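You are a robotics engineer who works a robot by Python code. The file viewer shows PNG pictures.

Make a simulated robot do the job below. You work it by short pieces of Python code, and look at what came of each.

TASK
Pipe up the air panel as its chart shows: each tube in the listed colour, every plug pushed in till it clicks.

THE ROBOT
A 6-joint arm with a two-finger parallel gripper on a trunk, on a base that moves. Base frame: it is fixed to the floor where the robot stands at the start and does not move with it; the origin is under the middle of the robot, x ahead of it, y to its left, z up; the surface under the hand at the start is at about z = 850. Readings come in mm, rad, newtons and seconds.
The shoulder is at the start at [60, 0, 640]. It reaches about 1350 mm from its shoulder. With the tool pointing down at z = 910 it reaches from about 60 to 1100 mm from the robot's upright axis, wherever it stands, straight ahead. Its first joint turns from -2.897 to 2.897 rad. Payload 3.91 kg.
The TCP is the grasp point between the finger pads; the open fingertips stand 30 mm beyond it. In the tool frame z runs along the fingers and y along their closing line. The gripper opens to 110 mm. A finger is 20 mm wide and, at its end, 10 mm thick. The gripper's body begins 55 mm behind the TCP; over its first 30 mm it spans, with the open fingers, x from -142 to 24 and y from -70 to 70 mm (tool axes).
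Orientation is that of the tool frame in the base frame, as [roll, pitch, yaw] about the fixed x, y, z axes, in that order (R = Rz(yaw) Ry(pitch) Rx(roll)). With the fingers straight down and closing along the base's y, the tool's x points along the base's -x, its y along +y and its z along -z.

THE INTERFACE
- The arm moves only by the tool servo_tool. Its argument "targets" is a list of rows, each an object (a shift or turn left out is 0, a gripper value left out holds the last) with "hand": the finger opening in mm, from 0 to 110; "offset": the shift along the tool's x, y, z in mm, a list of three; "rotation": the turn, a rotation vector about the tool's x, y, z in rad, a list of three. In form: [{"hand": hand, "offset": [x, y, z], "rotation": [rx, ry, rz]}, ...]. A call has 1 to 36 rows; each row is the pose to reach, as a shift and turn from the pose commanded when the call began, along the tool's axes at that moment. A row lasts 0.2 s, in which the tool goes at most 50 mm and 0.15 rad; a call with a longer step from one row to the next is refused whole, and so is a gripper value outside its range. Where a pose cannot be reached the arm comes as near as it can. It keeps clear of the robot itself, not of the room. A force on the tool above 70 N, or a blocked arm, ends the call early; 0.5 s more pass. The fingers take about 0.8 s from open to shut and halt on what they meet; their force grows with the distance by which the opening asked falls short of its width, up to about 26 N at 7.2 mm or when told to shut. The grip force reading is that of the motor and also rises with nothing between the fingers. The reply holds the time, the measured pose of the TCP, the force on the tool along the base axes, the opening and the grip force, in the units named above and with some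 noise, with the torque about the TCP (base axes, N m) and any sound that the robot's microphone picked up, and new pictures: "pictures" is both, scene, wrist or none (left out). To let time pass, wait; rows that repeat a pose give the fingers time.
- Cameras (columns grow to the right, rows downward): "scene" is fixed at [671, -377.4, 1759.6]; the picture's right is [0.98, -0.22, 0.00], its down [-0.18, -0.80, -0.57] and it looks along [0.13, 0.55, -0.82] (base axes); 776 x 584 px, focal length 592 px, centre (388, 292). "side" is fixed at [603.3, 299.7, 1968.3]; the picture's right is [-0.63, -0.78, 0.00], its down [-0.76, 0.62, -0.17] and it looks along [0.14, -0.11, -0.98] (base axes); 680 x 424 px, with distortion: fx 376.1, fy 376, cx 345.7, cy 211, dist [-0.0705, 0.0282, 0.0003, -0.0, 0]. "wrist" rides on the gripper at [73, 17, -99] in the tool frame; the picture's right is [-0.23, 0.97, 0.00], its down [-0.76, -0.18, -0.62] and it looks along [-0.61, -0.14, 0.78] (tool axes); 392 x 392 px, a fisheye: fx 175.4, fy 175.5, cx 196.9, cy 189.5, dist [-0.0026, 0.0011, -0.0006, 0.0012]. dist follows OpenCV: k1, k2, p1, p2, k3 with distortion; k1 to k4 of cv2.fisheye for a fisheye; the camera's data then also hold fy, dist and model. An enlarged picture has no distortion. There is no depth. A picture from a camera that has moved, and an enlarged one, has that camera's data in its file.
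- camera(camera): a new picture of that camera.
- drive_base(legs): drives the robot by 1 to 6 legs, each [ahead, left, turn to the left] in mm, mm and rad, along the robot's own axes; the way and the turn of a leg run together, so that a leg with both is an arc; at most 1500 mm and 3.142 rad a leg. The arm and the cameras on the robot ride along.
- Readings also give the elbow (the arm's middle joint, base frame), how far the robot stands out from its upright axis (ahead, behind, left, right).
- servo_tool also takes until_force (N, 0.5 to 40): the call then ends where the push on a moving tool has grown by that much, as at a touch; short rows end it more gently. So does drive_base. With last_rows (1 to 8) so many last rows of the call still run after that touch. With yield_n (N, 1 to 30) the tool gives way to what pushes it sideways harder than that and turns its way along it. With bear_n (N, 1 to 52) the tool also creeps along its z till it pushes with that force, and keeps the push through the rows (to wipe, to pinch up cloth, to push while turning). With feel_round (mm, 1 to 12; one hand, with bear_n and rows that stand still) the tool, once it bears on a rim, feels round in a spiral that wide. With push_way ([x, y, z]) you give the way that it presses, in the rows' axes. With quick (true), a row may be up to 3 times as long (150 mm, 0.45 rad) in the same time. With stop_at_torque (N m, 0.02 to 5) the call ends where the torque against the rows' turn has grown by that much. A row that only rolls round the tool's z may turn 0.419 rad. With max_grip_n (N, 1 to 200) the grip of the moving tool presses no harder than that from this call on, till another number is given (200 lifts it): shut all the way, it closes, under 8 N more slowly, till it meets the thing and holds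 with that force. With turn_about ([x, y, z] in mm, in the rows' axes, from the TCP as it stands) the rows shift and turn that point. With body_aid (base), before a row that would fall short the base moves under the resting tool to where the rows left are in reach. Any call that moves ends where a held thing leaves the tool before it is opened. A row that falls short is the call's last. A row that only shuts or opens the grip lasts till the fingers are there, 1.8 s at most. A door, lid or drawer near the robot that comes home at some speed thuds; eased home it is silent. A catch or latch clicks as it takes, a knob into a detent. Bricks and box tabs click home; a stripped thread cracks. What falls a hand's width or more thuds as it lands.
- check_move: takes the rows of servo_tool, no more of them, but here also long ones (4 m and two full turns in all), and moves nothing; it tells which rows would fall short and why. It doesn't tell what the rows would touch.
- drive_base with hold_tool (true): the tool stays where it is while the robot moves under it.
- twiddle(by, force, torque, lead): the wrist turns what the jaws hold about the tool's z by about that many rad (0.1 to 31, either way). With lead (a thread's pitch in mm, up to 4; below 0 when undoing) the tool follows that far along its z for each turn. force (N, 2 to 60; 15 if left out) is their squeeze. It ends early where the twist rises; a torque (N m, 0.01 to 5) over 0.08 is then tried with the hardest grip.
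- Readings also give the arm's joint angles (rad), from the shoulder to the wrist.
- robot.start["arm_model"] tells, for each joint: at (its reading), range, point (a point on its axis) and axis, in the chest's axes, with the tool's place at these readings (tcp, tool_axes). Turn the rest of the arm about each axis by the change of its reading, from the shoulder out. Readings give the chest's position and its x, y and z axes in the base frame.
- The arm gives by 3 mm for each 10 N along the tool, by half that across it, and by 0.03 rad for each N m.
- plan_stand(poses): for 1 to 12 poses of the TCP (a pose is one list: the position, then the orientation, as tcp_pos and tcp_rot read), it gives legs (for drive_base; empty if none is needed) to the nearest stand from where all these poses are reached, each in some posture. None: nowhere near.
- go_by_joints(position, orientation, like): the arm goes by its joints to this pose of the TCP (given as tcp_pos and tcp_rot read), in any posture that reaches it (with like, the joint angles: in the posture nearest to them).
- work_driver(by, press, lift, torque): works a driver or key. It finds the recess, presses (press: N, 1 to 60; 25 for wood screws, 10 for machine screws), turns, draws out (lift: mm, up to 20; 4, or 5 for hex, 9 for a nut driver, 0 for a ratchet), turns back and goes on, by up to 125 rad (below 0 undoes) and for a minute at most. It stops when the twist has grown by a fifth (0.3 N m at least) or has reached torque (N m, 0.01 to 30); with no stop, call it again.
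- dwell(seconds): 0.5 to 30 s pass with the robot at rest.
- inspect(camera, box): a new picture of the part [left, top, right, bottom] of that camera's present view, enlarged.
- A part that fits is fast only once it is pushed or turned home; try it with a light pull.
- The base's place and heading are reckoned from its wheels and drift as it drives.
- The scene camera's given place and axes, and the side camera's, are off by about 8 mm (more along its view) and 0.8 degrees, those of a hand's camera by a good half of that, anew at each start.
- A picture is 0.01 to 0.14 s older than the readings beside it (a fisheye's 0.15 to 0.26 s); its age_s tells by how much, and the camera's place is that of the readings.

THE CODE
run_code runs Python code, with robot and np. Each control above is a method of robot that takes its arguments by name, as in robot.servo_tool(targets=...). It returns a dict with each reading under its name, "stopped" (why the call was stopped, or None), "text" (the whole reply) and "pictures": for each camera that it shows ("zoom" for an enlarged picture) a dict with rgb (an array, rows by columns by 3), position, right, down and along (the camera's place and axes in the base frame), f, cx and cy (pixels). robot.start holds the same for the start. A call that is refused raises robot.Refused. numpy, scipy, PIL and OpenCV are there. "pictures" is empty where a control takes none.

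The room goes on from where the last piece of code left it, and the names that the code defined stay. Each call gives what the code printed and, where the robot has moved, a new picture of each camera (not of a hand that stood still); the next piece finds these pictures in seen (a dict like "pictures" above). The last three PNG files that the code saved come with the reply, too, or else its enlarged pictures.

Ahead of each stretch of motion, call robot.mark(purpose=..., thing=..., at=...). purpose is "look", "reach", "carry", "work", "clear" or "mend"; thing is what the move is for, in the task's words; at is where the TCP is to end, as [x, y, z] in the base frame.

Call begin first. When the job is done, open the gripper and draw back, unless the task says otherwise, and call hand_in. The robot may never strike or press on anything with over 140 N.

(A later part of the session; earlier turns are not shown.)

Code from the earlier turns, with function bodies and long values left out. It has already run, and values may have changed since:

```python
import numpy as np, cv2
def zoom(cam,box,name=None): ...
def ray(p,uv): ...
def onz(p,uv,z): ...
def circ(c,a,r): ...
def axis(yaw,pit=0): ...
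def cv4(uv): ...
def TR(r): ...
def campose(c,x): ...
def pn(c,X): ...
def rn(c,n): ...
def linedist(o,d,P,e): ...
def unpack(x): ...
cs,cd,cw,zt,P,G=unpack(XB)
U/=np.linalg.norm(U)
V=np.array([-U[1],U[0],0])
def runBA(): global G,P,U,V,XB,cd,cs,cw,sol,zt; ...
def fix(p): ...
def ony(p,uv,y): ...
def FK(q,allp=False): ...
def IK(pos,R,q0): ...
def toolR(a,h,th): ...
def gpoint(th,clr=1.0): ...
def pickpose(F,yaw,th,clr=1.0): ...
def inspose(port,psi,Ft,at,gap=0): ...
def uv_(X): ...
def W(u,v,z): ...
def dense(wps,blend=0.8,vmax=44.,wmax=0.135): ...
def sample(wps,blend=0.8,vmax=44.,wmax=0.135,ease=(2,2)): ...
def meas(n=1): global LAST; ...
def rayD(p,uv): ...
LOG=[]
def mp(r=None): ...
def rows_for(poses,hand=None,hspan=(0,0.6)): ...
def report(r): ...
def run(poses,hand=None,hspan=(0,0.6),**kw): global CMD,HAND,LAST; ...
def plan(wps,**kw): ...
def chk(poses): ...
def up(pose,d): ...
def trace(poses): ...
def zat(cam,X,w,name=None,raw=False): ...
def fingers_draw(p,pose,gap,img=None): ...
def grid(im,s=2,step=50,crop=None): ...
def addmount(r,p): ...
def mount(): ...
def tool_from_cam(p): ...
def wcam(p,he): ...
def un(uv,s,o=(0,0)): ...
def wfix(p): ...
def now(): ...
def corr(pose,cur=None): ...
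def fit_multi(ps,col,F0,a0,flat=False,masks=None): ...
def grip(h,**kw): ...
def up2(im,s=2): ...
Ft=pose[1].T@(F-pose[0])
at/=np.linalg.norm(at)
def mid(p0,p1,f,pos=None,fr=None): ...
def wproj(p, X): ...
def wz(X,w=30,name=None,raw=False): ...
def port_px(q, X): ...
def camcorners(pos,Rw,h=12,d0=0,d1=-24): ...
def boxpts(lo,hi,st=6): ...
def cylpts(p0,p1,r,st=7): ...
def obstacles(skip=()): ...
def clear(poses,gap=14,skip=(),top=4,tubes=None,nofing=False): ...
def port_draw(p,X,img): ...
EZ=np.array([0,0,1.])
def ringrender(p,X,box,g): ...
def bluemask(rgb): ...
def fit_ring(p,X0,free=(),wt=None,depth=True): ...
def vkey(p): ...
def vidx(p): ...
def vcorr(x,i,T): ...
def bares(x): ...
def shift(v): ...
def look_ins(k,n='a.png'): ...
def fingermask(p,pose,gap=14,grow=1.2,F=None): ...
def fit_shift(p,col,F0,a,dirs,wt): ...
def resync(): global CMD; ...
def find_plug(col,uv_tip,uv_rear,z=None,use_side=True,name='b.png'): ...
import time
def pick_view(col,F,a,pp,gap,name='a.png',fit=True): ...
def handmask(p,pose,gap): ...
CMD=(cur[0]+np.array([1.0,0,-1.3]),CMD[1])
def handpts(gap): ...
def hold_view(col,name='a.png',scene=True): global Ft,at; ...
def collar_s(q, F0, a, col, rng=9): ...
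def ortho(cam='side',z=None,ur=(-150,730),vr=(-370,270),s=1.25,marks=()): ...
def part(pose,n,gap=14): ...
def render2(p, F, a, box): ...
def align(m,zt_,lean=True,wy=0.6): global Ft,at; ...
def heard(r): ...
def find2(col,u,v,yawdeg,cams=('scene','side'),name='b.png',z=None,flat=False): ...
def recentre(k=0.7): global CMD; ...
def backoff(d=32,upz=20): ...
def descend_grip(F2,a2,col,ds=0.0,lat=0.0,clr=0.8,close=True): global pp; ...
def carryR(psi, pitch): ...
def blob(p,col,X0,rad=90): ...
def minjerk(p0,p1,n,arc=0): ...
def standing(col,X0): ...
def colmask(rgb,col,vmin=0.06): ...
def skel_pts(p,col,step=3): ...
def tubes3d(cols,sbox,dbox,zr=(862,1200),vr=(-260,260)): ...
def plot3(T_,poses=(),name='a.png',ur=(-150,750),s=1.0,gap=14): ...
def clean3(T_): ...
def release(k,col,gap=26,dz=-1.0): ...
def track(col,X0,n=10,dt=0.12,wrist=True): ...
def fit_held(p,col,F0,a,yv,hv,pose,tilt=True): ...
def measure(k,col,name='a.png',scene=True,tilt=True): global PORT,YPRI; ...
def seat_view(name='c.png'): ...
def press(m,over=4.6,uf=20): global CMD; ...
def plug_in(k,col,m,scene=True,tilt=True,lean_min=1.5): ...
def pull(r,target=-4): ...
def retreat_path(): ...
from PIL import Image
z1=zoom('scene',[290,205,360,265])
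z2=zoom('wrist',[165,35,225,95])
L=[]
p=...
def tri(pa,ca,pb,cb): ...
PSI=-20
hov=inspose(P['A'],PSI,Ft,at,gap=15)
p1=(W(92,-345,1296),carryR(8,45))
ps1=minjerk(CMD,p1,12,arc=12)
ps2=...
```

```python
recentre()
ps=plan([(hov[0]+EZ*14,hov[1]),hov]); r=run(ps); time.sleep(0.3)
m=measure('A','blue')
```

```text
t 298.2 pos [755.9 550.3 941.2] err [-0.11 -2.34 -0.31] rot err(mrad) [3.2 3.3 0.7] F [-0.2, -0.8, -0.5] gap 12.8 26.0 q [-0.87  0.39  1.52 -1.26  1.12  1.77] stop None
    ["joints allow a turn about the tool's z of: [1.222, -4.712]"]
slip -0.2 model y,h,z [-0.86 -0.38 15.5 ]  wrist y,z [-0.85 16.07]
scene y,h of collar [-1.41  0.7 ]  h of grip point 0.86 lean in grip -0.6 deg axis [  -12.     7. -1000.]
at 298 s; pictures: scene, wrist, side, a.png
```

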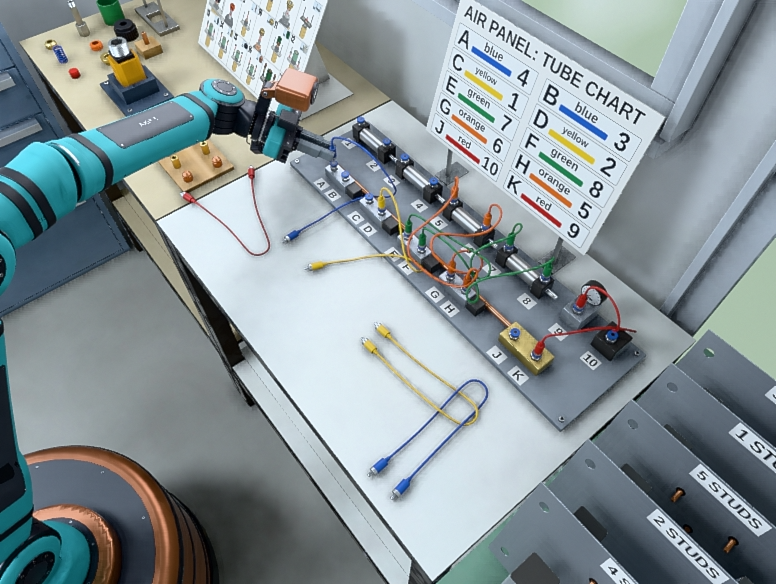

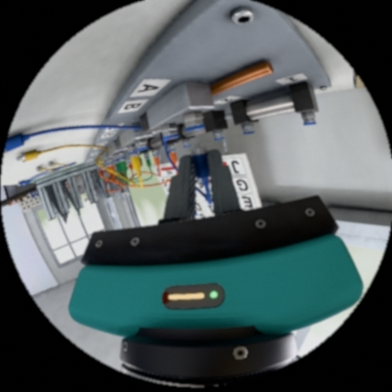

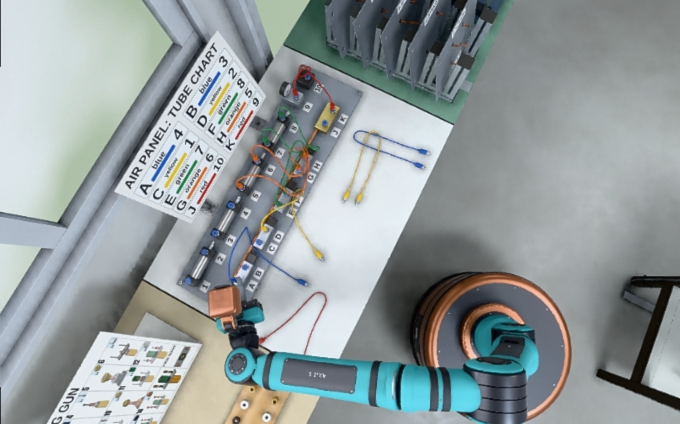

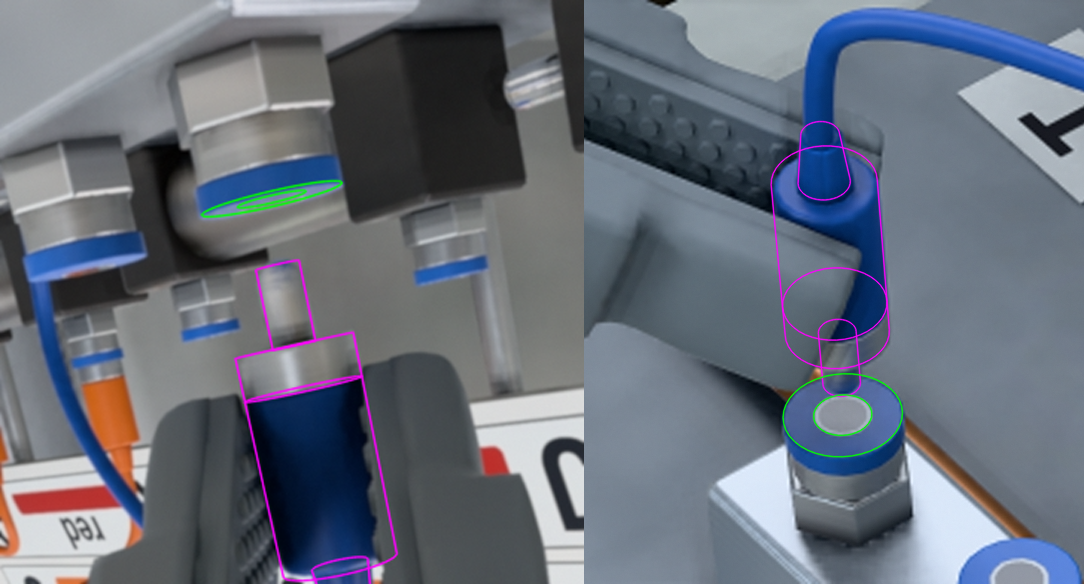

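```python
Fb,ab=find_plug('blue',(282,242),(299,232),name='b.png')
yb=np.arctan2(ab[1],ab[0]); Fb[2]=zt+7
for th in (66,70,73,75,77):
    Ft_,at_=gpoint(th,0.7)
    print('TH',th,'port4',clear([inspose(P['4'],-41,Ft_,at_,gap=-1)],skip=('4',),top=2,nofing=True))
    for dy in (-12,-6,0,6,12):
        print('   ',dy,clear([pickpose(Fb,yb+np.radians(dy),th,0.8)],gap=25,top=3,nofing=True))
Image.fromarray(up2(zat('side',W(80,-60,880),90)['rgb'],1.3)).save('c.png')
```

```text
F [653.11 403.07 857.2 ] uv [  76.26 -173.51  857.2 ] yaw -152.5 pitch -0.9
TH 66 port4 [('cam', 'blk2', 20.7, 0), ('body', 'port3', 23.2, 0)]
    -12 [('orange', 'blkC', -11.0, 0), ('orange', 'blkB', -9.5, 0), ('orange', 'portC', -7.2, 0)]
    -6 [('orange', 'blkC', -13.3, 0), ('orange', 'blkB', -12.5, 0), ('orange', 'portC', -8.1, 0)]
    0 [('orange', 'blkB', -13.9, 0), ('orange', 'portB', -7.6, 0), ('orange', 'blkC', -3.2, 0)]
    6 [('orange', 'blkB', -13.8, 0), ('orange', 'portB', -6.7, 0), ('orange', 'blkA', 0.0, 0)]
    12 [('orange', 'blkB', -13.7, 0), ('orange', 'portB', -6.7, 0), ('orange', 'blkA', -5.8, 0)]
TH 70 port4 [('cam', 'panel', 14.7, 0), ('body', 'port3', 17.3, 0)]
    -12 [('orange', 'portC', -7.3, 0), ('orange', 'blkB', -4.6, 0), ('orange', 'blkC', -4.6, 0)]
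    -6 [('orange', 'portC', -8.2, 0), ('orange', 'blkB', -4.6, 0), ('orange', 'blkC', -4.6, 0)]
    0 [('orange', 'portB', -7.6, 0), ('orange', 'blkB', -4.6, 0), ('orange', 'blkC', -2.9, 0)]
    6 [('orange', 'portB', -6.6, 0), ('orange', 'blkB', -4.6, 0), ('orange', 'blkA', 0.8, 0)]
    12 [('orange', 'portB', -6.8, 0), ('orange', 'blkB', -4.6, 0), ('orange', 'blkA', -3.3, 0)]
TH 73 port4 [('cam', 'panel', 5.8, 0), ('body', 'port3', 12.8, 0)]
    -12 [('orange', 'portC', -4.3, 0), ('orange', 'blkB', 3.2, 0), ('orange', 'blkC', 3.2, 0)]
    -6 [('orange', 'portC', -5.7, 0), ('orange', 'blkB', 3.2, 0), ('orange', 'blkC', 3.2, 0)]
    0 [('orange', 'portB', -5.7, 0), ('orange', 'blkB', 3.2, 0), ('orange', 'blkC', 3.2, 0)]
    6 [('orange', 'portB', -5.0, 0), ('orange', 'blkB', 3.2, 0), ('orange', 'blkA', 3.5, 0)]
    12 [('orange', 'portB', -5.7, 0), ('orange', 'portA', 1.6, 0), ('orange', 'blkA', 3.2, 0)]
TH 75 port4 [('cam', 'panel', 0.0, 0), ('body', 'port3', 9.8, 0)]
    -12 [('orange', 'portC', -1.9, 0), ('orange', 'blkB', 8.4, 0), ('orange', 'blkC', 8.4, 0)]
    -6 [('orange', 'portC', -3.8, 0), ('orange', 'portB', 7.4, 0), ('orange', 'blkB', 8.4, 0)]
    0 [('orange', 'portB', -4.3, 0), ('orange', 'portC', 8.0, 0), ('orange', 'blkB', 8.4, 0)]
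    6 [('orange', 'portB', -2.9, 0), ('orange', 'blkB', 8.4, 0), ('orange', 'blkA', 8.5, 0)]
    12 [('orange', 'portB', -3.2, 0), ('orange', 'portA', 4.8, 0), ('orange', 'blkA', 8.4, 0)]
TH 77 port4 [('cam', 'panel', -5.8, 0), ('cam', 'table', 6.2, 0)]
    -12 [('orange', 'portC', -0.4, 0), ('orange', 'portD', 12.1, 0), ('orange', 'blkB', 13.6, 0)]
    -6 [('orange', 'portC', -0.4, 0), ('orange', 'portB', 7.3, 0), ('orange', 'blkB', 13.6, 0)]
    0 [('orange', 'portB', -0.4, 0), ('orange', 'portC', 7.9, 0), ('orange', 'blkB', 13.6, 0)]
    6 [('orange', 'portB', -0.4, 0), ('orange', 'portA', 12.9, 0), ('orange', 'blkB', 13.6, 0)]
    12 [('orange', 'portB', -0.4, 0), ('orange', 'portA', 7.6, 0), ('orange', 'blkB', 13.6, 0)]
at 298 s; pictures: b.png, c.png
```

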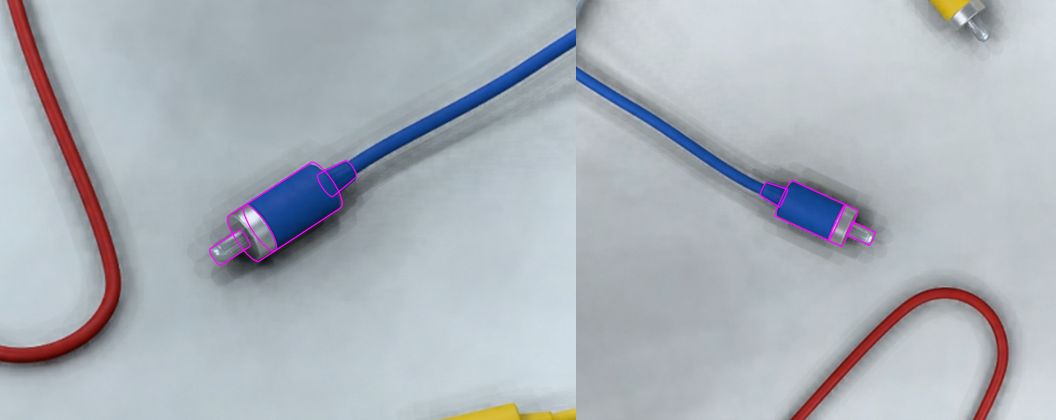

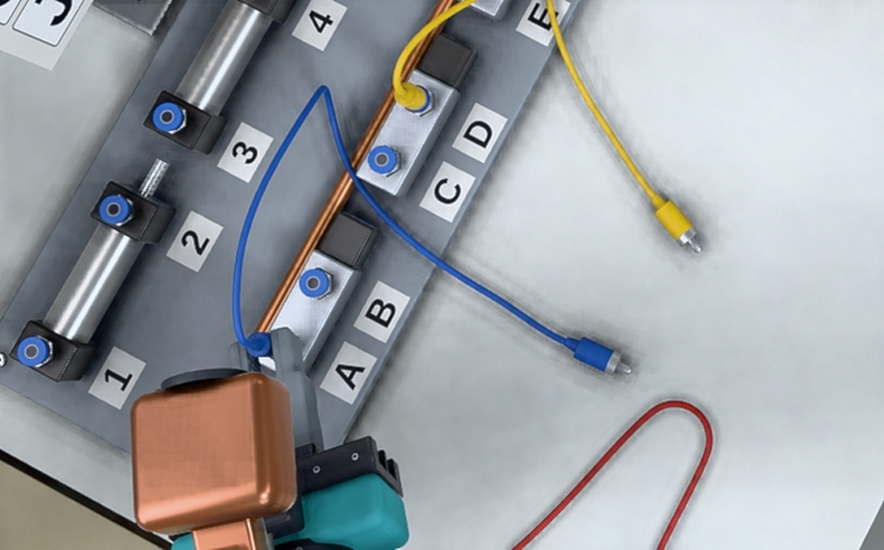

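```python
m,r=plug_in('A','blue',m)
```

```text
t 299.2 pos [756.2 552.8 937.3] err [ 0.52 -1.2   0.85] rot err(mrad) [2.8 3.4 1.8] F [0.8, -0.7, -0.9] gap 12.8 25.9 q [-0.87  0.4   1.52 -1.26  1.12  1.78] stop None
    ["joints allow a turn about the tool's z of: [1.222, -4.712]"]
slip 0.0 model y,h,z [ 0.06  0.61 11.46]  wrist y,z [ 0.22 11.98]
scene y,h of collar [-0.47  0.62]  h of grip point 0.62 lean in grip -0.0 deg axis [   -2.     2. -1000.]
t 301.4 pos [754.7 551.7 925.5] err [-0.44 -2.66  5.63] rot err(mrad) [ -3.1 -10.4  -5.1] F [0.3, -3.9, 16.0] gap 12.8 25.5 q [-0.87  0.41  1.54 -1.28  1.12  1.81] stop None
    ["joints allow a turn about the tool's z of: [1.222, -4.712]", 'heard: snap']
torque [-0.25, -0.38, -0.09]
t 302.1 pos [755.1 551.8 925.9] err [-0.04 -2.56 -2.37] rot err(mrad) [-3.   5.5 -6.1] F [-3.7, -5.0, -0.4] gap 12.8 26.2 q [-0.87  0.41  1.53 -1.26  1.12  1.79] stop None
    ["joints allow a turn about the tool's z of: [1.222, -4.712]"]
pull: rose 0.5 for 8.4 commanded
at 302 s; pictures: scene, wrist, side, b.png, c.png
```

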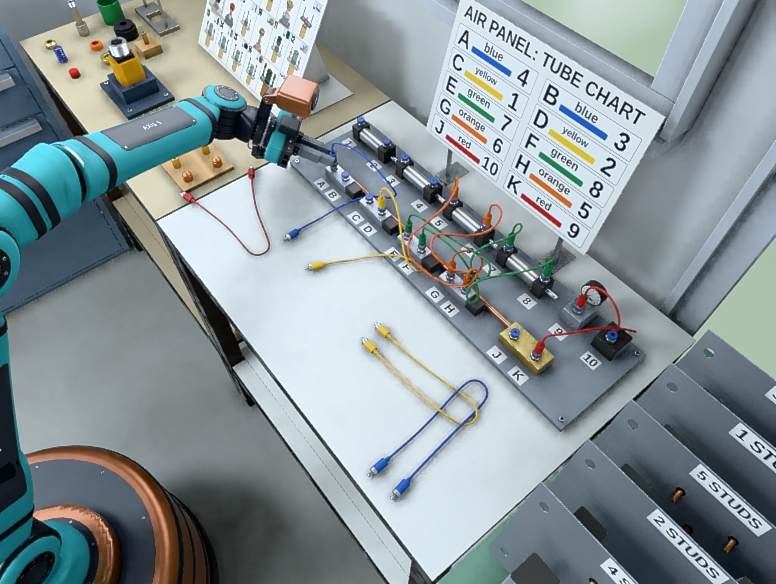

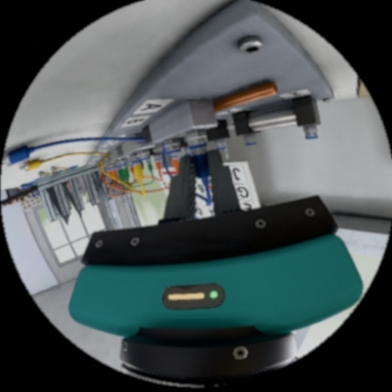

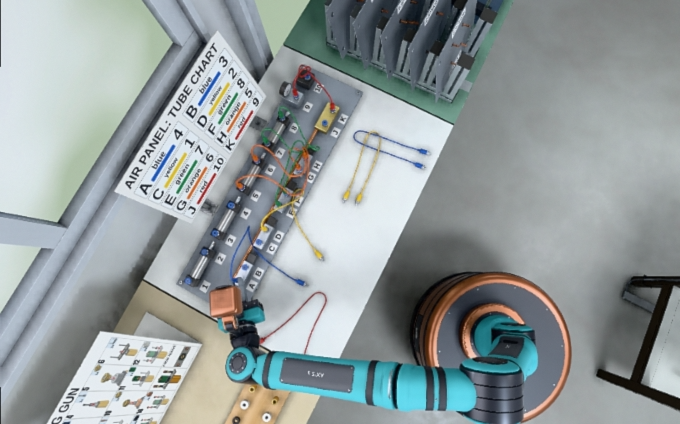

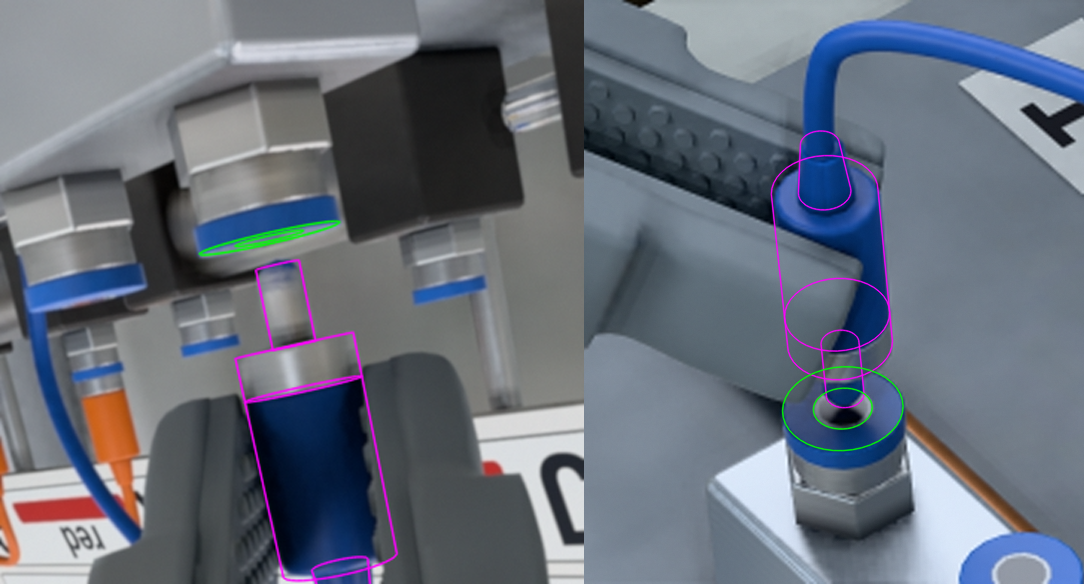

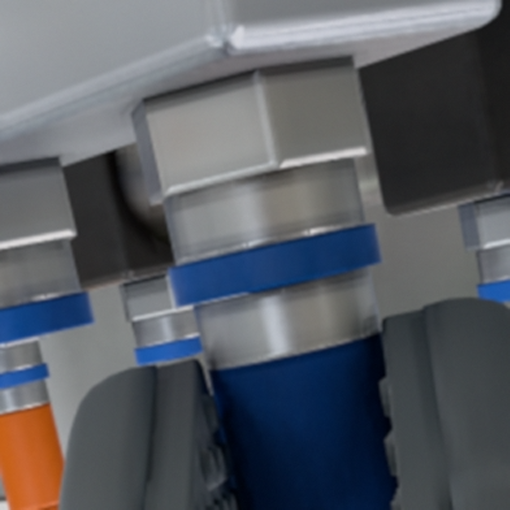

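```python
Fb,ab=find2('blue',76,-158,-152.5)
yb=np.arctan2(ab[1],ab[0]); Fb[2]=zt+7
for th in (72,73,74):
    Ft_,at_=gpoint(th,0.7)
    print('TH',th,'port4',clear([inspose(P['4'],-41,Ft_,at_,gap=-1)],skip=('4',),top=2,nofing=True))
    for dy in (-5,-4,-3,-2,-1):
        print('   ',dy,clear([pickpose(Fb,yb+np.radians(dy),th,0.8)],gap=25,top=4,nofing=True))
Image.fromarray(up2(zat('scene',CMD[0]+CMD[1]@np.array([-120,0,-85]),60)['rgb'],1.2)).save('a.png')
Image.fromarray(up2(zat('side',CMD[0]+CMD[1]@np.array([-120,0,-85]),60)['rgb'],1.2)).save('c.png')
```

```text
F [655.02 406.52 856.91] uv [  73.9  -170.35  856.91] yaw -151.5 pitch -1.2
TH 72 port4 [('cam', 'panel', 8.8, 0), ('body', 'port3', 14.3, 0)]
    -5 [('orange', 'portC', -1.3, 0), ('orange', 'portB', -0.8, 0), ('orange', 'blkB', 0.6, 0), ('orange', 'blkC', 0.6, 0)]
    -4 [('orange', 'portB', -3.7, 0), ('orange', 'blkB', 0.6, 0), ('orange', 'blkC', 0.6, 0), ('orange', 'portC', 1.7, 0)]
    -3 [('orange', 'portB', -6.7, 0), ('orange', 'blkB', 0.6, 0), ('orange', 'blkC', 0.6, 0), ('orange', 'portC', 4.5, 0)]
    -2 [('orange', 'portB', -8.3, 0), ('orange', 'blkB', 0.6, 0), ('orange', 'blkC', 0.6, 0), ('orange', 'portC', 7.3, 0)]
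    -1 [('orange', 'portB', -6.9, 0), ('orange', 'blkB', 0.6, 0), ('orange', 'blkC', 0.6, 0), ('orange', 'portC', 10.1, 0)]
TH 73 port4 [('cam', 'panel', 5.8, 0), ('body', 'port3', 12.8, 0)]
    -5 [('orange', 'portC', -1.3, 0), ('orange', 'portB', -0.8, 0), ('orange', 'blkB', 3.2, 0), ('orange', 'blkC', 3.2, 0)]
    -4 [('orange', 'portB', -3.7, 0), ('orange', 'portC', 1.7, 0), ('orange', 'blkB', 3.2, 0), ('orange', 'blkC', 3.2, 0)]
    -3 [('orange', 'portB', -6.7, 0), ('orange', 'blkB', 3.2, 0), ('orange', 'blkC', 3.2, 0), ('orange', 'portC', 4.5, 0)]
    -2 [('orange', 'portB', -8.3, 0), ('orange', 'blkB', 3.2, 0), ('orange', 'blkC', 3.2, 0), ('orange', 'portC', 7.3, 0)]
    -1 [('orange', 'portB', -6.8, 0), ('orange', 'blkB', 3.2, 0), ('orange', 'blkC', 3.2, 0), ('orange', 'portC', 10.1, 0)]
TH 74 port4 [('cam', 'panel', 2.9, 0), ('body', 'port3', 11.3, 0)]
    -5 [('orange', 'portC', -1.3, 0), ('orange', 'portB', -0.8, 0), ('orange', 'blkB', 5.8, 0), ('orange', 'blkC', 5.8, 0)]
    -4 [('orange', 'portB', -3.7, 0), ('orange', 'portC', 1.7, 0), ('orange', 'blkB', 5.8, 0), ('orange', 'blkC', 5.8, 0)]
    -3 [('orange', 'portB', -6.7, 0), ('orange', 'portC', 4.5, 0), ('orange', 'blkB', 5.8, 0), ('orange', 'blkC', 5.8, 0)]
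    -2 [('orange', 'portB', -8.2, 0), ('orange', 'blkB', 5.8, 0), ('orange', 'blkC', 5.8, 0), ('orange', 'portC', 7.3, 0)]
    -1 [('orange', 'portB', -6.8, 0), ('orange', 'blkB', 5.8, 0), ('orange', 'blkC', 5.8, 0), ('orange', 'portC', 10.1, 0)]
at 302 s; pictures: b.png, a.png, c.png
```

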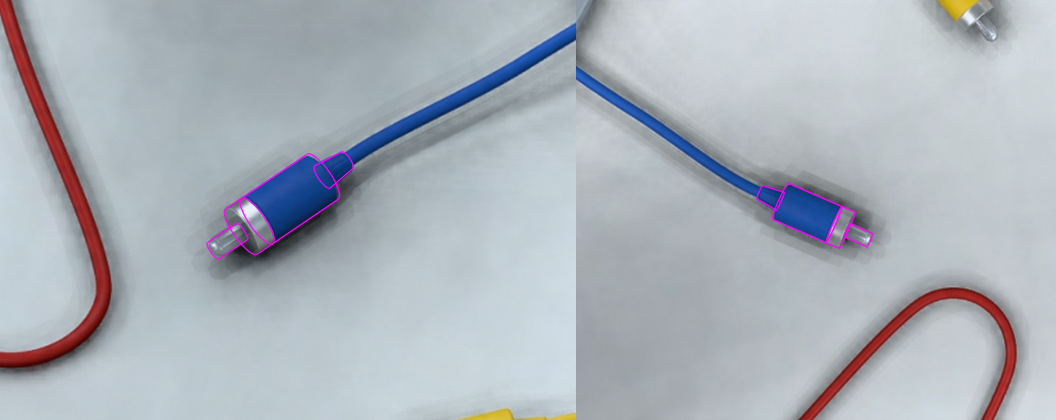

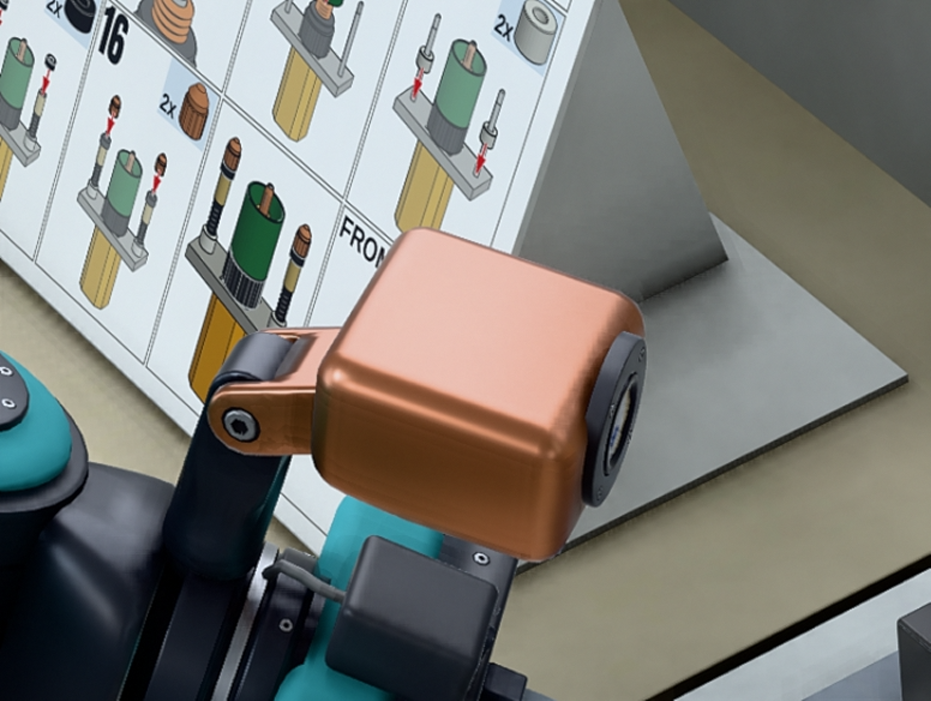

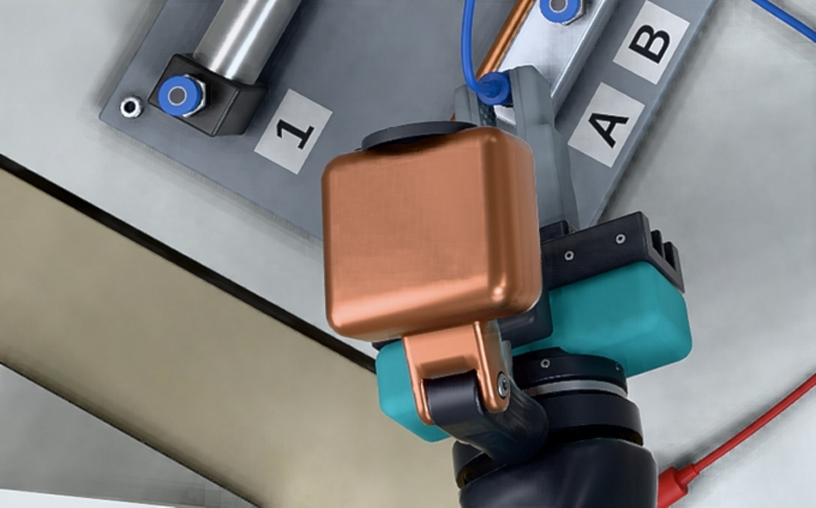

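```python
TH=82
pp=pickpose(Fb,yb-np.radians(2),TH,0.8)
print(clear([pp],gap=25,top=4))
release('A','blue',gap=25)
bo=backoff(32,20)
w2=(W(20,-130,985),mid(CMD,pp,0.5)[1])
ps=plan([bo,w2,up(pp,60),up(pp,18)]); Q=trace(ps)
c=clear(ps,gap=25,skip=('A',),top=5); print(c); assert min(x[2] for x in c)>8
robot.mark(purpose='reach',thing='other plug of the blue tube',at=[float(v) for v in pp[0]])
r=run(ps)
F2,a2=pick_view('blue',Fb,axis(yb),pp,25,'a.png')
```

```text
[('fing', 'table', 0.8, 0), ('orange', 'portB', 12.1, 0), ('orange', 'portC', 13.9, 0), ('orange', 'blkC', 25.5, 0)]
t 304.1 pos [754.9 552.6 926.4] err [-0.24 -1.76 -0.87] rot err(mrad) [-0.9  0.5  0.1] F [0.4, 0.0, 0.1] gap 24.8 0.1 q [-0.87  0.4   1.53 -1.27  1.12  1.79] stop None
    ["joints allow a turn about the tool's z of: [1.222, -4.712]"]
n 15 qmin [-0.9   0.2   1.46 -1.26  1.05  0.13] qmax [-0.59  0.4   1.57  0.02  1.51  1.79] max step [0.03 0.05 0.03 0.15 0.09 0.18]
[('fing', 'table', 18.8, 14), ('fing', 'blkA', 25.7, 0), ('orange', 'portB', 30.0, 14), ('orange', 'portC', 30.7, 14), ('fing', 'blkB', 31.7, 0)]
t 307.6 pos [669.1 414.3 901.6] err [-1.47  0.03  1.51] rot err(mrad) [-2.  -1.7  1.7] F [0.0, -0.5, -0.5] gap 24.8 0.0 q [-0.59  0.3   1.51  0.02  1.47  0.13] stop None
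    ["joints allow a turn about the tool's z of: [2.793, -3.142]"]
wrist sees plug at [-0.77 -0.67  0.  ] yaw 0.1
at 308 s; pictures: scene, wrist, side, a.png
```

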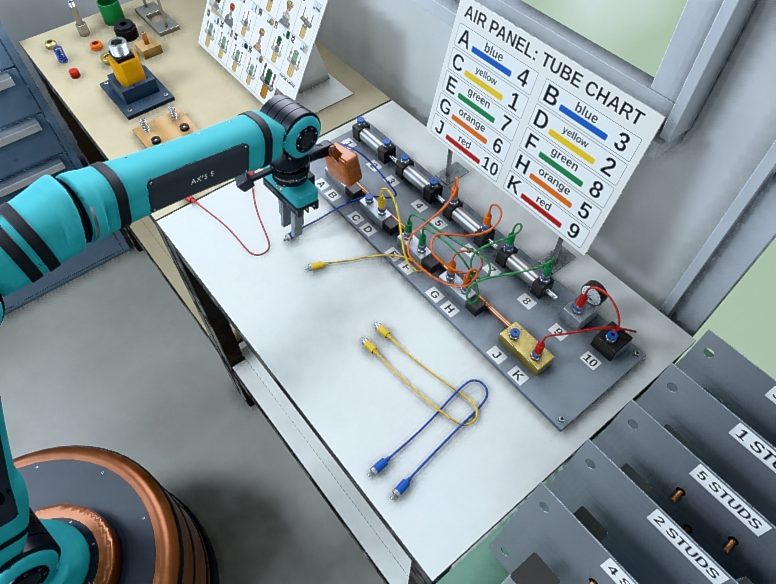

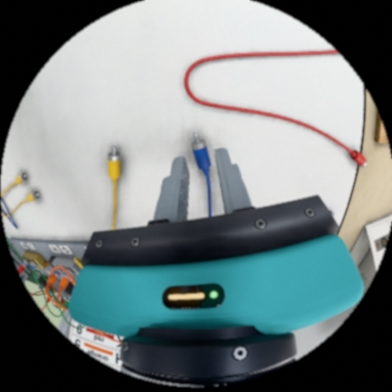

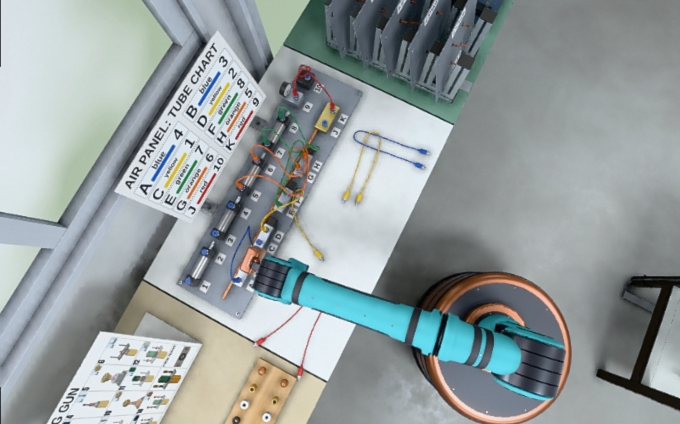

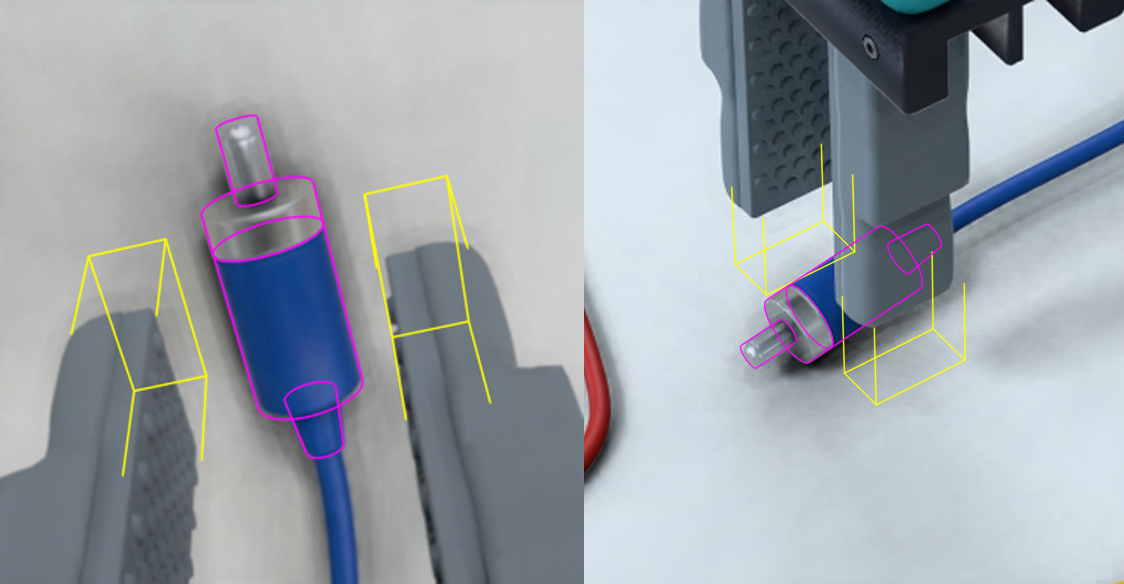

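```python
r=descend_grip(F2,a2,'blue',ds=0.7,clr=0.7)
def shift_out(Fn,yawn,th=67,lift=14,gap=21):
    global TH,pp
    pn=pickpose(Fn,yawn,th,0.8)
    Fh=pn[0]+pn[1]@Ft; ah=pn[1]@at
    low=min(circ(Fh-ah*26,ah,7)[:,2].min(),circ(Fh,ah,7)[:,2].min())
    dz=max(0,zt+0.6-low); e=now()[0]-CMD[0]
    sd=(pn[0]+EZ*dz,pn[1]); print('raise',dz)
    ps=plan([(CMD[0]+EZ*lift+(sd[0]-CMD[0])*0.15,CMD[1]),mid(CMD,sd,0.85,pos=sd[0]+EZ*lift-(sd[0]-CMD[0])*0.12,fr=0.9),sd],vmax=26)
    c=clear(ps,top=4,nofing=True); print(c); assert min(x[2] for x in c)>5
    r=run(ps)
    r=run([sd],hand=gap,hspan=(0,0.01)); TH=th; pp=pn; return r
Fn=W(118,-272,zt+7); yawn=np.radians(-154)
robot.mark(purpose='mend',thing='blue plug drawn clear of the panel for a flatter grip',at=[float(v) for v in Fn+[0,0,26]])
r=shift_out(Fn,yawn)
F2,a2=pick_view('blue',Fn,axis(yawn),pp,21,'a.png')
```

```text
t 308.7 pos [669.5 414.3 881. ] err [-0.4   0.17  0.61] rot err(mrad) [-3.   2.2 -0.3] F [1.2, 0.0, 1.0] gap 24.8 0.1 q [-0.59  0.3   1.54  0.01  1.44  0.09] stop None
    ["joints allow a turn about the tool's z of: [2.793, -2.967]"]
t 309.3 pos [669.3 414.5 881. ] err [-0.6   0.37  0.61] rot err(mrad) [-4.   4.  -1.3] F [0.4, 0.9, 1.3] gap 13.0 25.7 q [-0.59  0.3   1.54  0.01  1.44  0.1 ] stop None
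    ['mean force: [0.22, 0.46, 1.84]', "joints allow a turn about the tool's z of: [2.793, -2.967]"]
s 0.5999999999999659 Ft [14.45  0.   26.37] nominal [13.72  0.   27.27] theta 81.84733652629633
raise 0.32672491717175944
[('orange', 'portB', 15.8, 0), ('orange', 'portC', 18.4, 0), ('orange', 'table', 25.1, 6), ('orange', 'portA', 27.6, 0)]
t 311.2 pos [603.6 334.9 883.2] err [ 1.32 -0.23  0.36] rot err(mrad) [ 3.2 -1.1  0.8] F [0.7, 0.4, -0.4] gap 13.0 26.1 q [-0.54  0.23  1.67  0.04  1.64  0.08] stop None
    ["joints allow a turn about the tool's z of: [2.793, -2.967]"]
t 311.8 pos [603.2 334.9 882.7] err [ 0.92 -0.23 -0.14] rot err(mrad) [ 2.8 -0.2  0.8] F [-0.3, 0.5, -0.2] gap 21.0 0.1 q [-0.54  0.23  1.67  0.04  1.64  0.08] stop None
    ['mean force: [0.18, 0.11, 0.19]', "joints allow a turn about the tool's z of: [2.793, -2.967]"]
wrist sees plug at [ 8.56 -0.38  0.  ] yaw 21.5
at 312 s; pictures: scene, wrist, side, a.png
```

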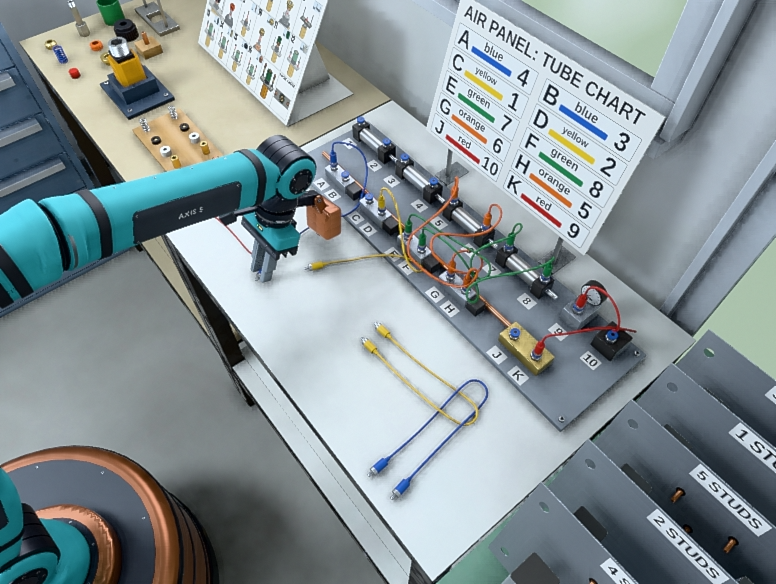

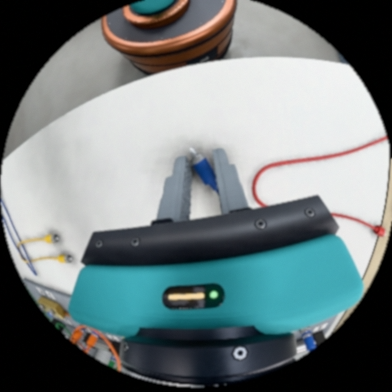

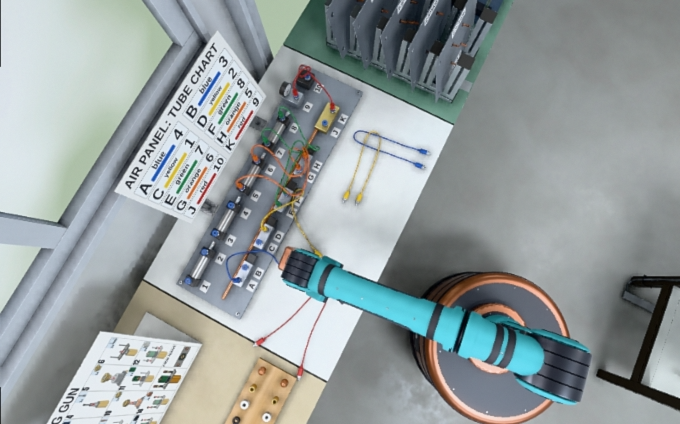

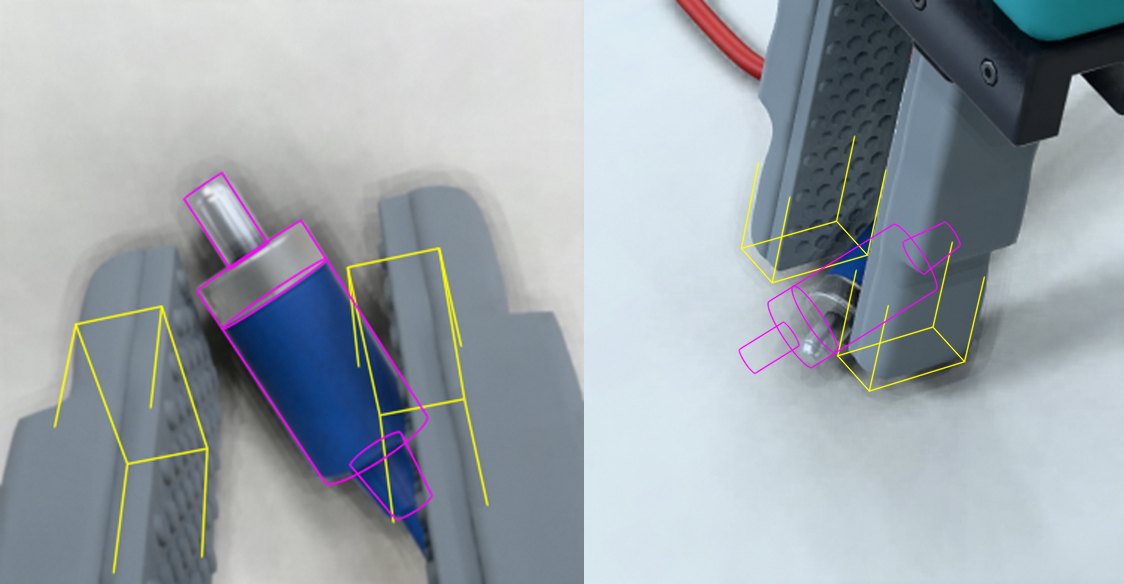

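```python
ya=np.arctan2(a2[1],a2[0])+np.radians(6)
Fc=F2-a2*14; Fn=Fc+axis(ya)*13; Fn[2]=zt+7
pp=pickpose(Fn,ya,TH,0.8); print(clear([pp],gap=27,top=3))
tg=up(pp,2.0)
r=run([mid(CMD,tg,f) for f in (0.2,0.48,0.76,0.95,1.0)],hand=28,hspan=(0,0.3))
F2,a2=pick_view('blue',Fn,axis(ya),pp,28,'a.png')
```

```text
[('fing', 'table', 0.8, 0), ('orange', 'table', 24.7, 0), ('orange', 'panel', 44.1, 0)]
t 313.3 pos [604.  342.9 883.4] err [-1.2  -0.58 -1.12] rot err(mrad) [-1.2  6.1  0.6] F [-0.3, -0.5, -0.3] gap 27.9 0.0 q [-0.6   0.23  1.66 -0.13  1.63 -0.32] stop None
    ["joints allow a turn about the tool's z of: [3.316, -2.618]"]
wrist sees plug at [-2.93  1.29  0.  ] yaw -6.2
at 313 s; pictures: scene, wrist, side, a.png
```

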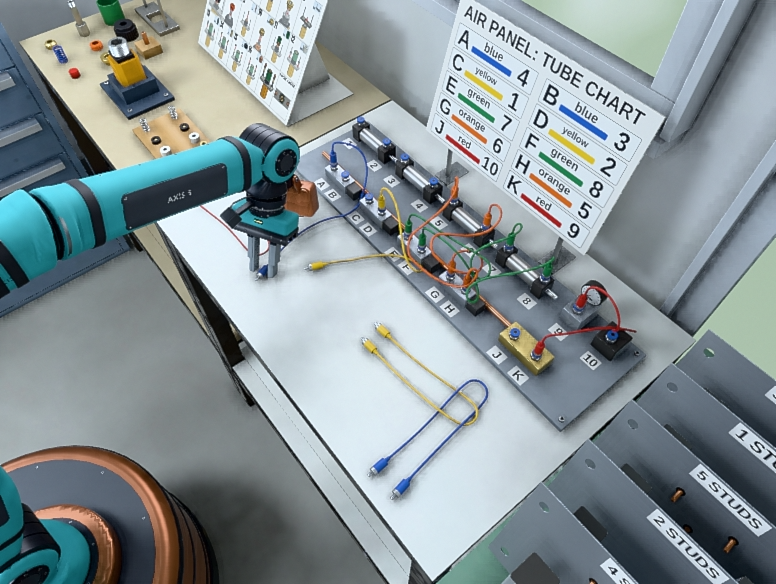

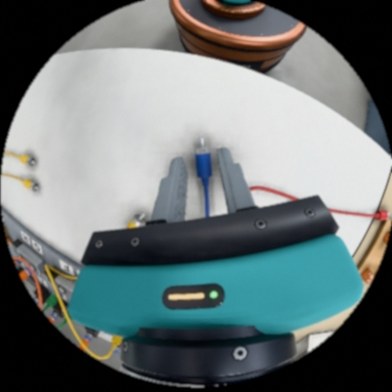

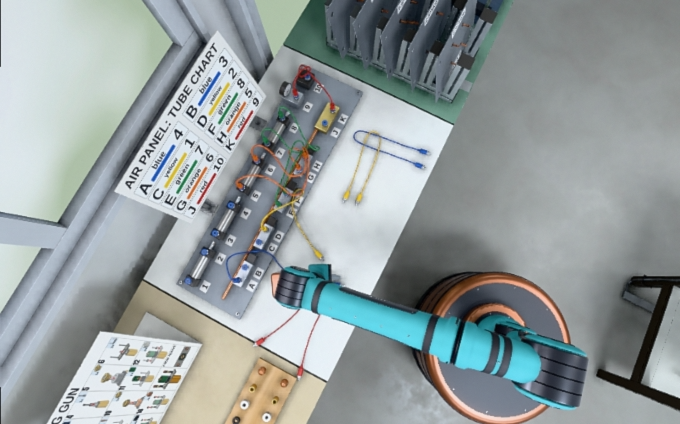

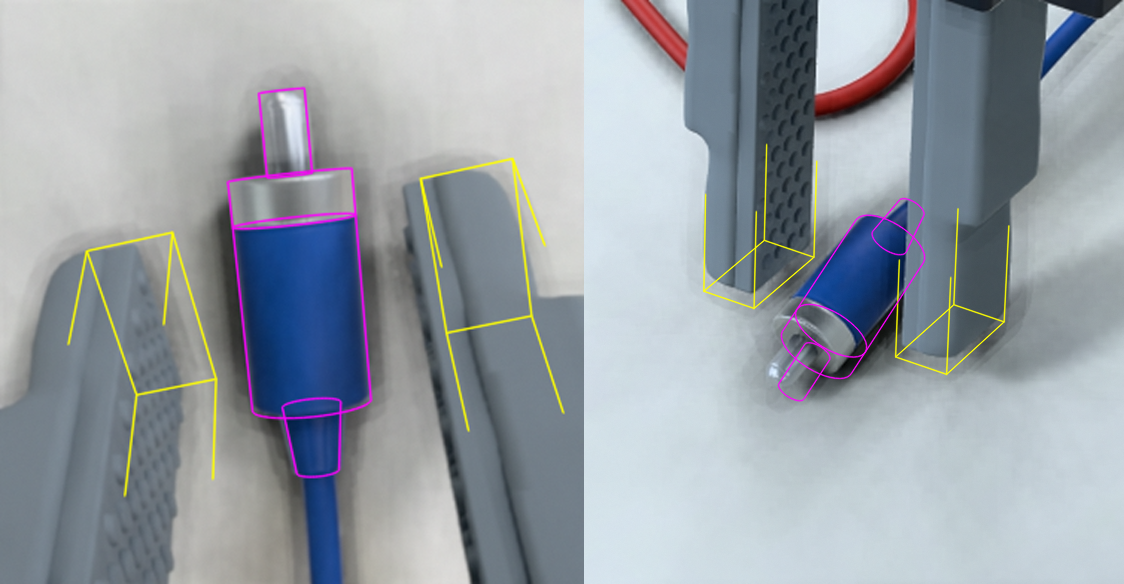

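```python
def regrip(F2,a2,col,ds=0.7,clr=0.7):
    global pp
    yaw=np.arctan2(a2[1],a2[0]); pp=pickpose(F2-axis(yaw)*ds,yaw,TH,clr)
    cur=now(); d=pp[0]-cur[0]; d[2]=pp[0][2]-0.5*(cur[0][2]+mp()[0][2])
    tg=(CMD[0]+d,pp[1]); r=run([mid(CMD,tg,0.6),tg])
    if np.linalg.norm(r['ft_force'])<4: r=grip(0); hold_view(col)
    return r
robot.mark(purpose='reach',thing='other plug of the blue tube',at=[float(v) for v in pp[0]])
r=regrip(F2,a2,'blue')
PSI=-41
hov=inspose(P['4'],PSI,Ft,at,gap=15); print(clear([hov,inspose(P['4'],PSI,Ft,at,gap=-2)],skip=('4',),gap=25))
pre=(hov[0]-22*U-4*V+EZ*75,hov[1])
w1=(CMD[0]+EZ*55+V*8,CMD[1])
w2=(W(105,-130,1045),carryR(5,45))
w3=(W(105,15,1090),carryR(-32,80))
ps=plan([w1,w2,w3,pre]); Q=trace(ps); print(clear(ps,top=5)); print(Q[:,4].round(2))
```

```text
t 314.1 pos [605.9 342.4 883.6] err [ 0.57 -1.82  1.1 ] rot err(mrad) [-1.8  4.9  2.6] F [0.0, -0.2, -0.2] gap 27.9 0.0 q [-0.59  0.24  1.66 -0.09  1.64 -0.23] stop None
    ["joints allow a turn about the tool's z of: [3.142, -2.793]"]
t 314.6 pos [605.5 344.1 883.2] err [ 0.17 -0.12  0.7 ] rot err(mrad) [-5.6  0.7  3. ] F [-0.3, -0.1, -0.1] gap 12.7 26.0 q [-0.59  0.24  1.66 -0.1   1.64 -0.22] stop None
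    ['mean force: [-0.14, 0.09, -0.02]', "joints allow a turn about the tool's z of: [3.142, -2.793]"]
s 0.5999999999999659 Ft [12.67  0.   33.68] nominal [12.33  0.   32.96] theta 66.82877691438193
[('fing', 'blk4', 15.9, 1), ('wrist', 'portA', 18.2, 1), ('fing', 'cyl', 20.4, 1), ('cam', 'blk2', 20.6, 1)]
n 21 qmin [-0.71  0.16  0.99 -1.17  1.16 -0.22] qmax [-0.58  0.64  1.63 -0.07  1.7   1.55] max step [0.02 0.08 0.06 0.12 0.07 0.14]
[('fing', 'table', 14.7, 0), ('body', 'chart', 34.7, 20), ('orange', 'table', 38.6, 0), ('orange', 'panel', 44.9, 0), ('orange', 'portD', 78.2, 3)]
[1.66 1.7  1.69 1.63 1.57 1.5  1.43 1.36 1.29 1.22 1.18 1.16 1.16 1.17 1.2  1.24 1.29 1.33 1.36 1.38 1.39]
at 315 s; pictures: scene, wrist, side, a.png
```

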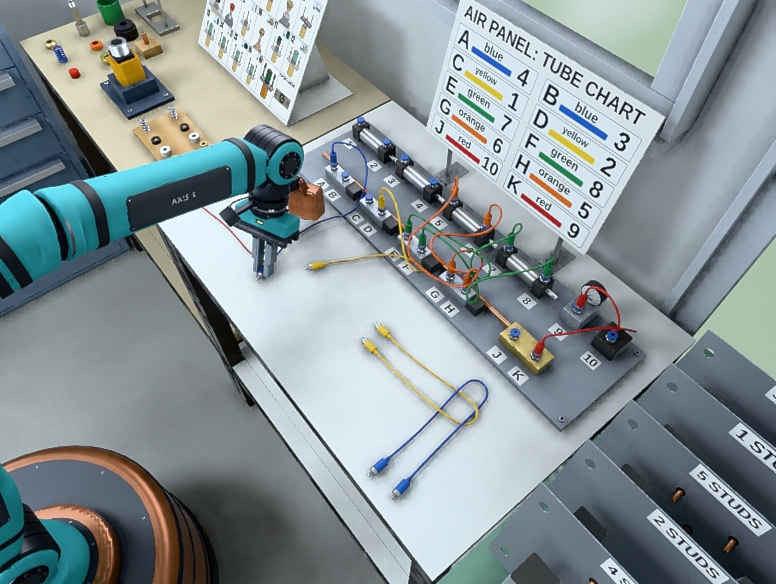

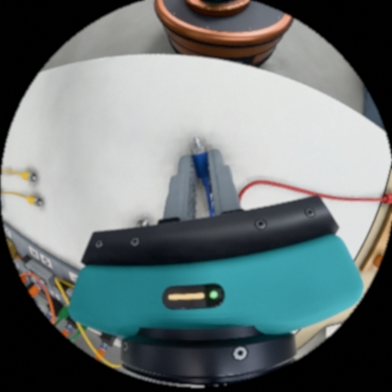

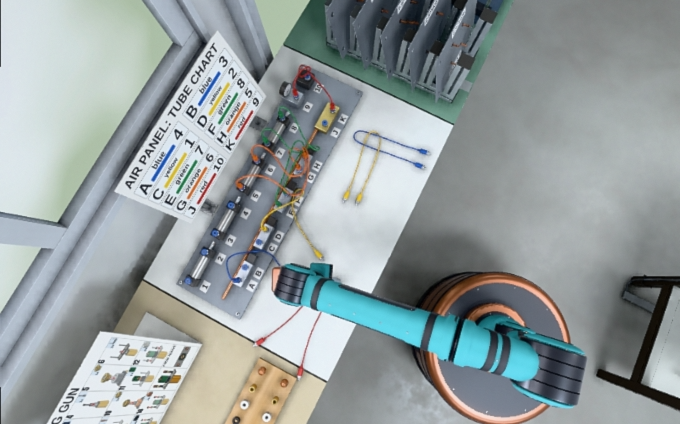

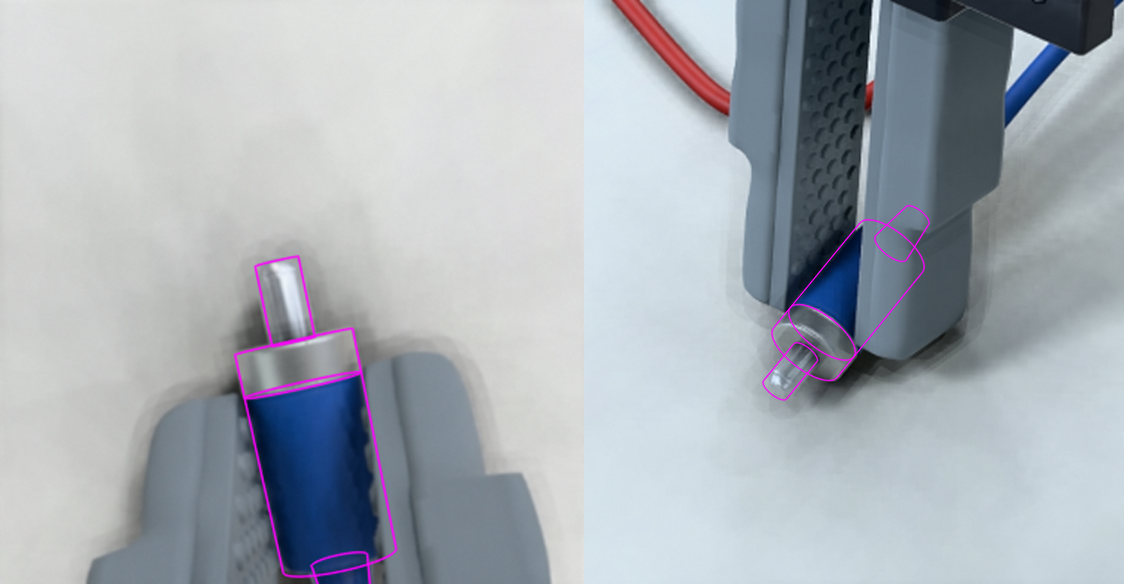

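```python
PSI=-43
hov=inspose(P['4'],PSI,Ft,at,gap=15); print(clear([hov,inspose(P['4'],PSI,Ft,at,gap=-2)],skip=('4',),gap=25))
pre=(hov[0]-18*U-4*V+EZ*70,hov[1])
ps=plan([w1,w2,w3,pre]); c=clear(ps,top=3); print(c); assert min(x[2] for x in c)>10
robot.mark(purpose='carry',thing='blue tube plug to port 4',at=[float(v) for v in hov[0]])
r=run(ps); time.sleep(0.3)
Image.fromarray(zat('scene',W(130,40,950),190)['rgb']).save('a.png')
Image.fromarray(zat('side',W(130,40,950),170)['rgb']).save('b.png')
```

```text
[('cam', 'blk2', 15.6, 1), ('fing', 'blk4', 15.9, 1), ('cam', 'cyl', 18.2, 1), ('fing', 'cyl', 20.4, 1)]
[('fing', 'table', 14.7, 0), ('body', 'chart', 30.8, 20), ('orange', 'table', 38.7, 0)]
t 319.5 pos [ 932.7  466.9 1023. ] err [1.6  0.75 1.56] rot err(mrad) [ 3.5 -0.  -1. ] F [-0.3, -0.2, 0.2] gap 12.7 26.4 q [-0.68  0.64  0.98 -1.17  1.42  1.57] stop None
    ["joints allow a turn about the tool's z of: [1.396, -4.538]"]
at 320 s; pictures: scene, wrist, side, a.png, b.png
```

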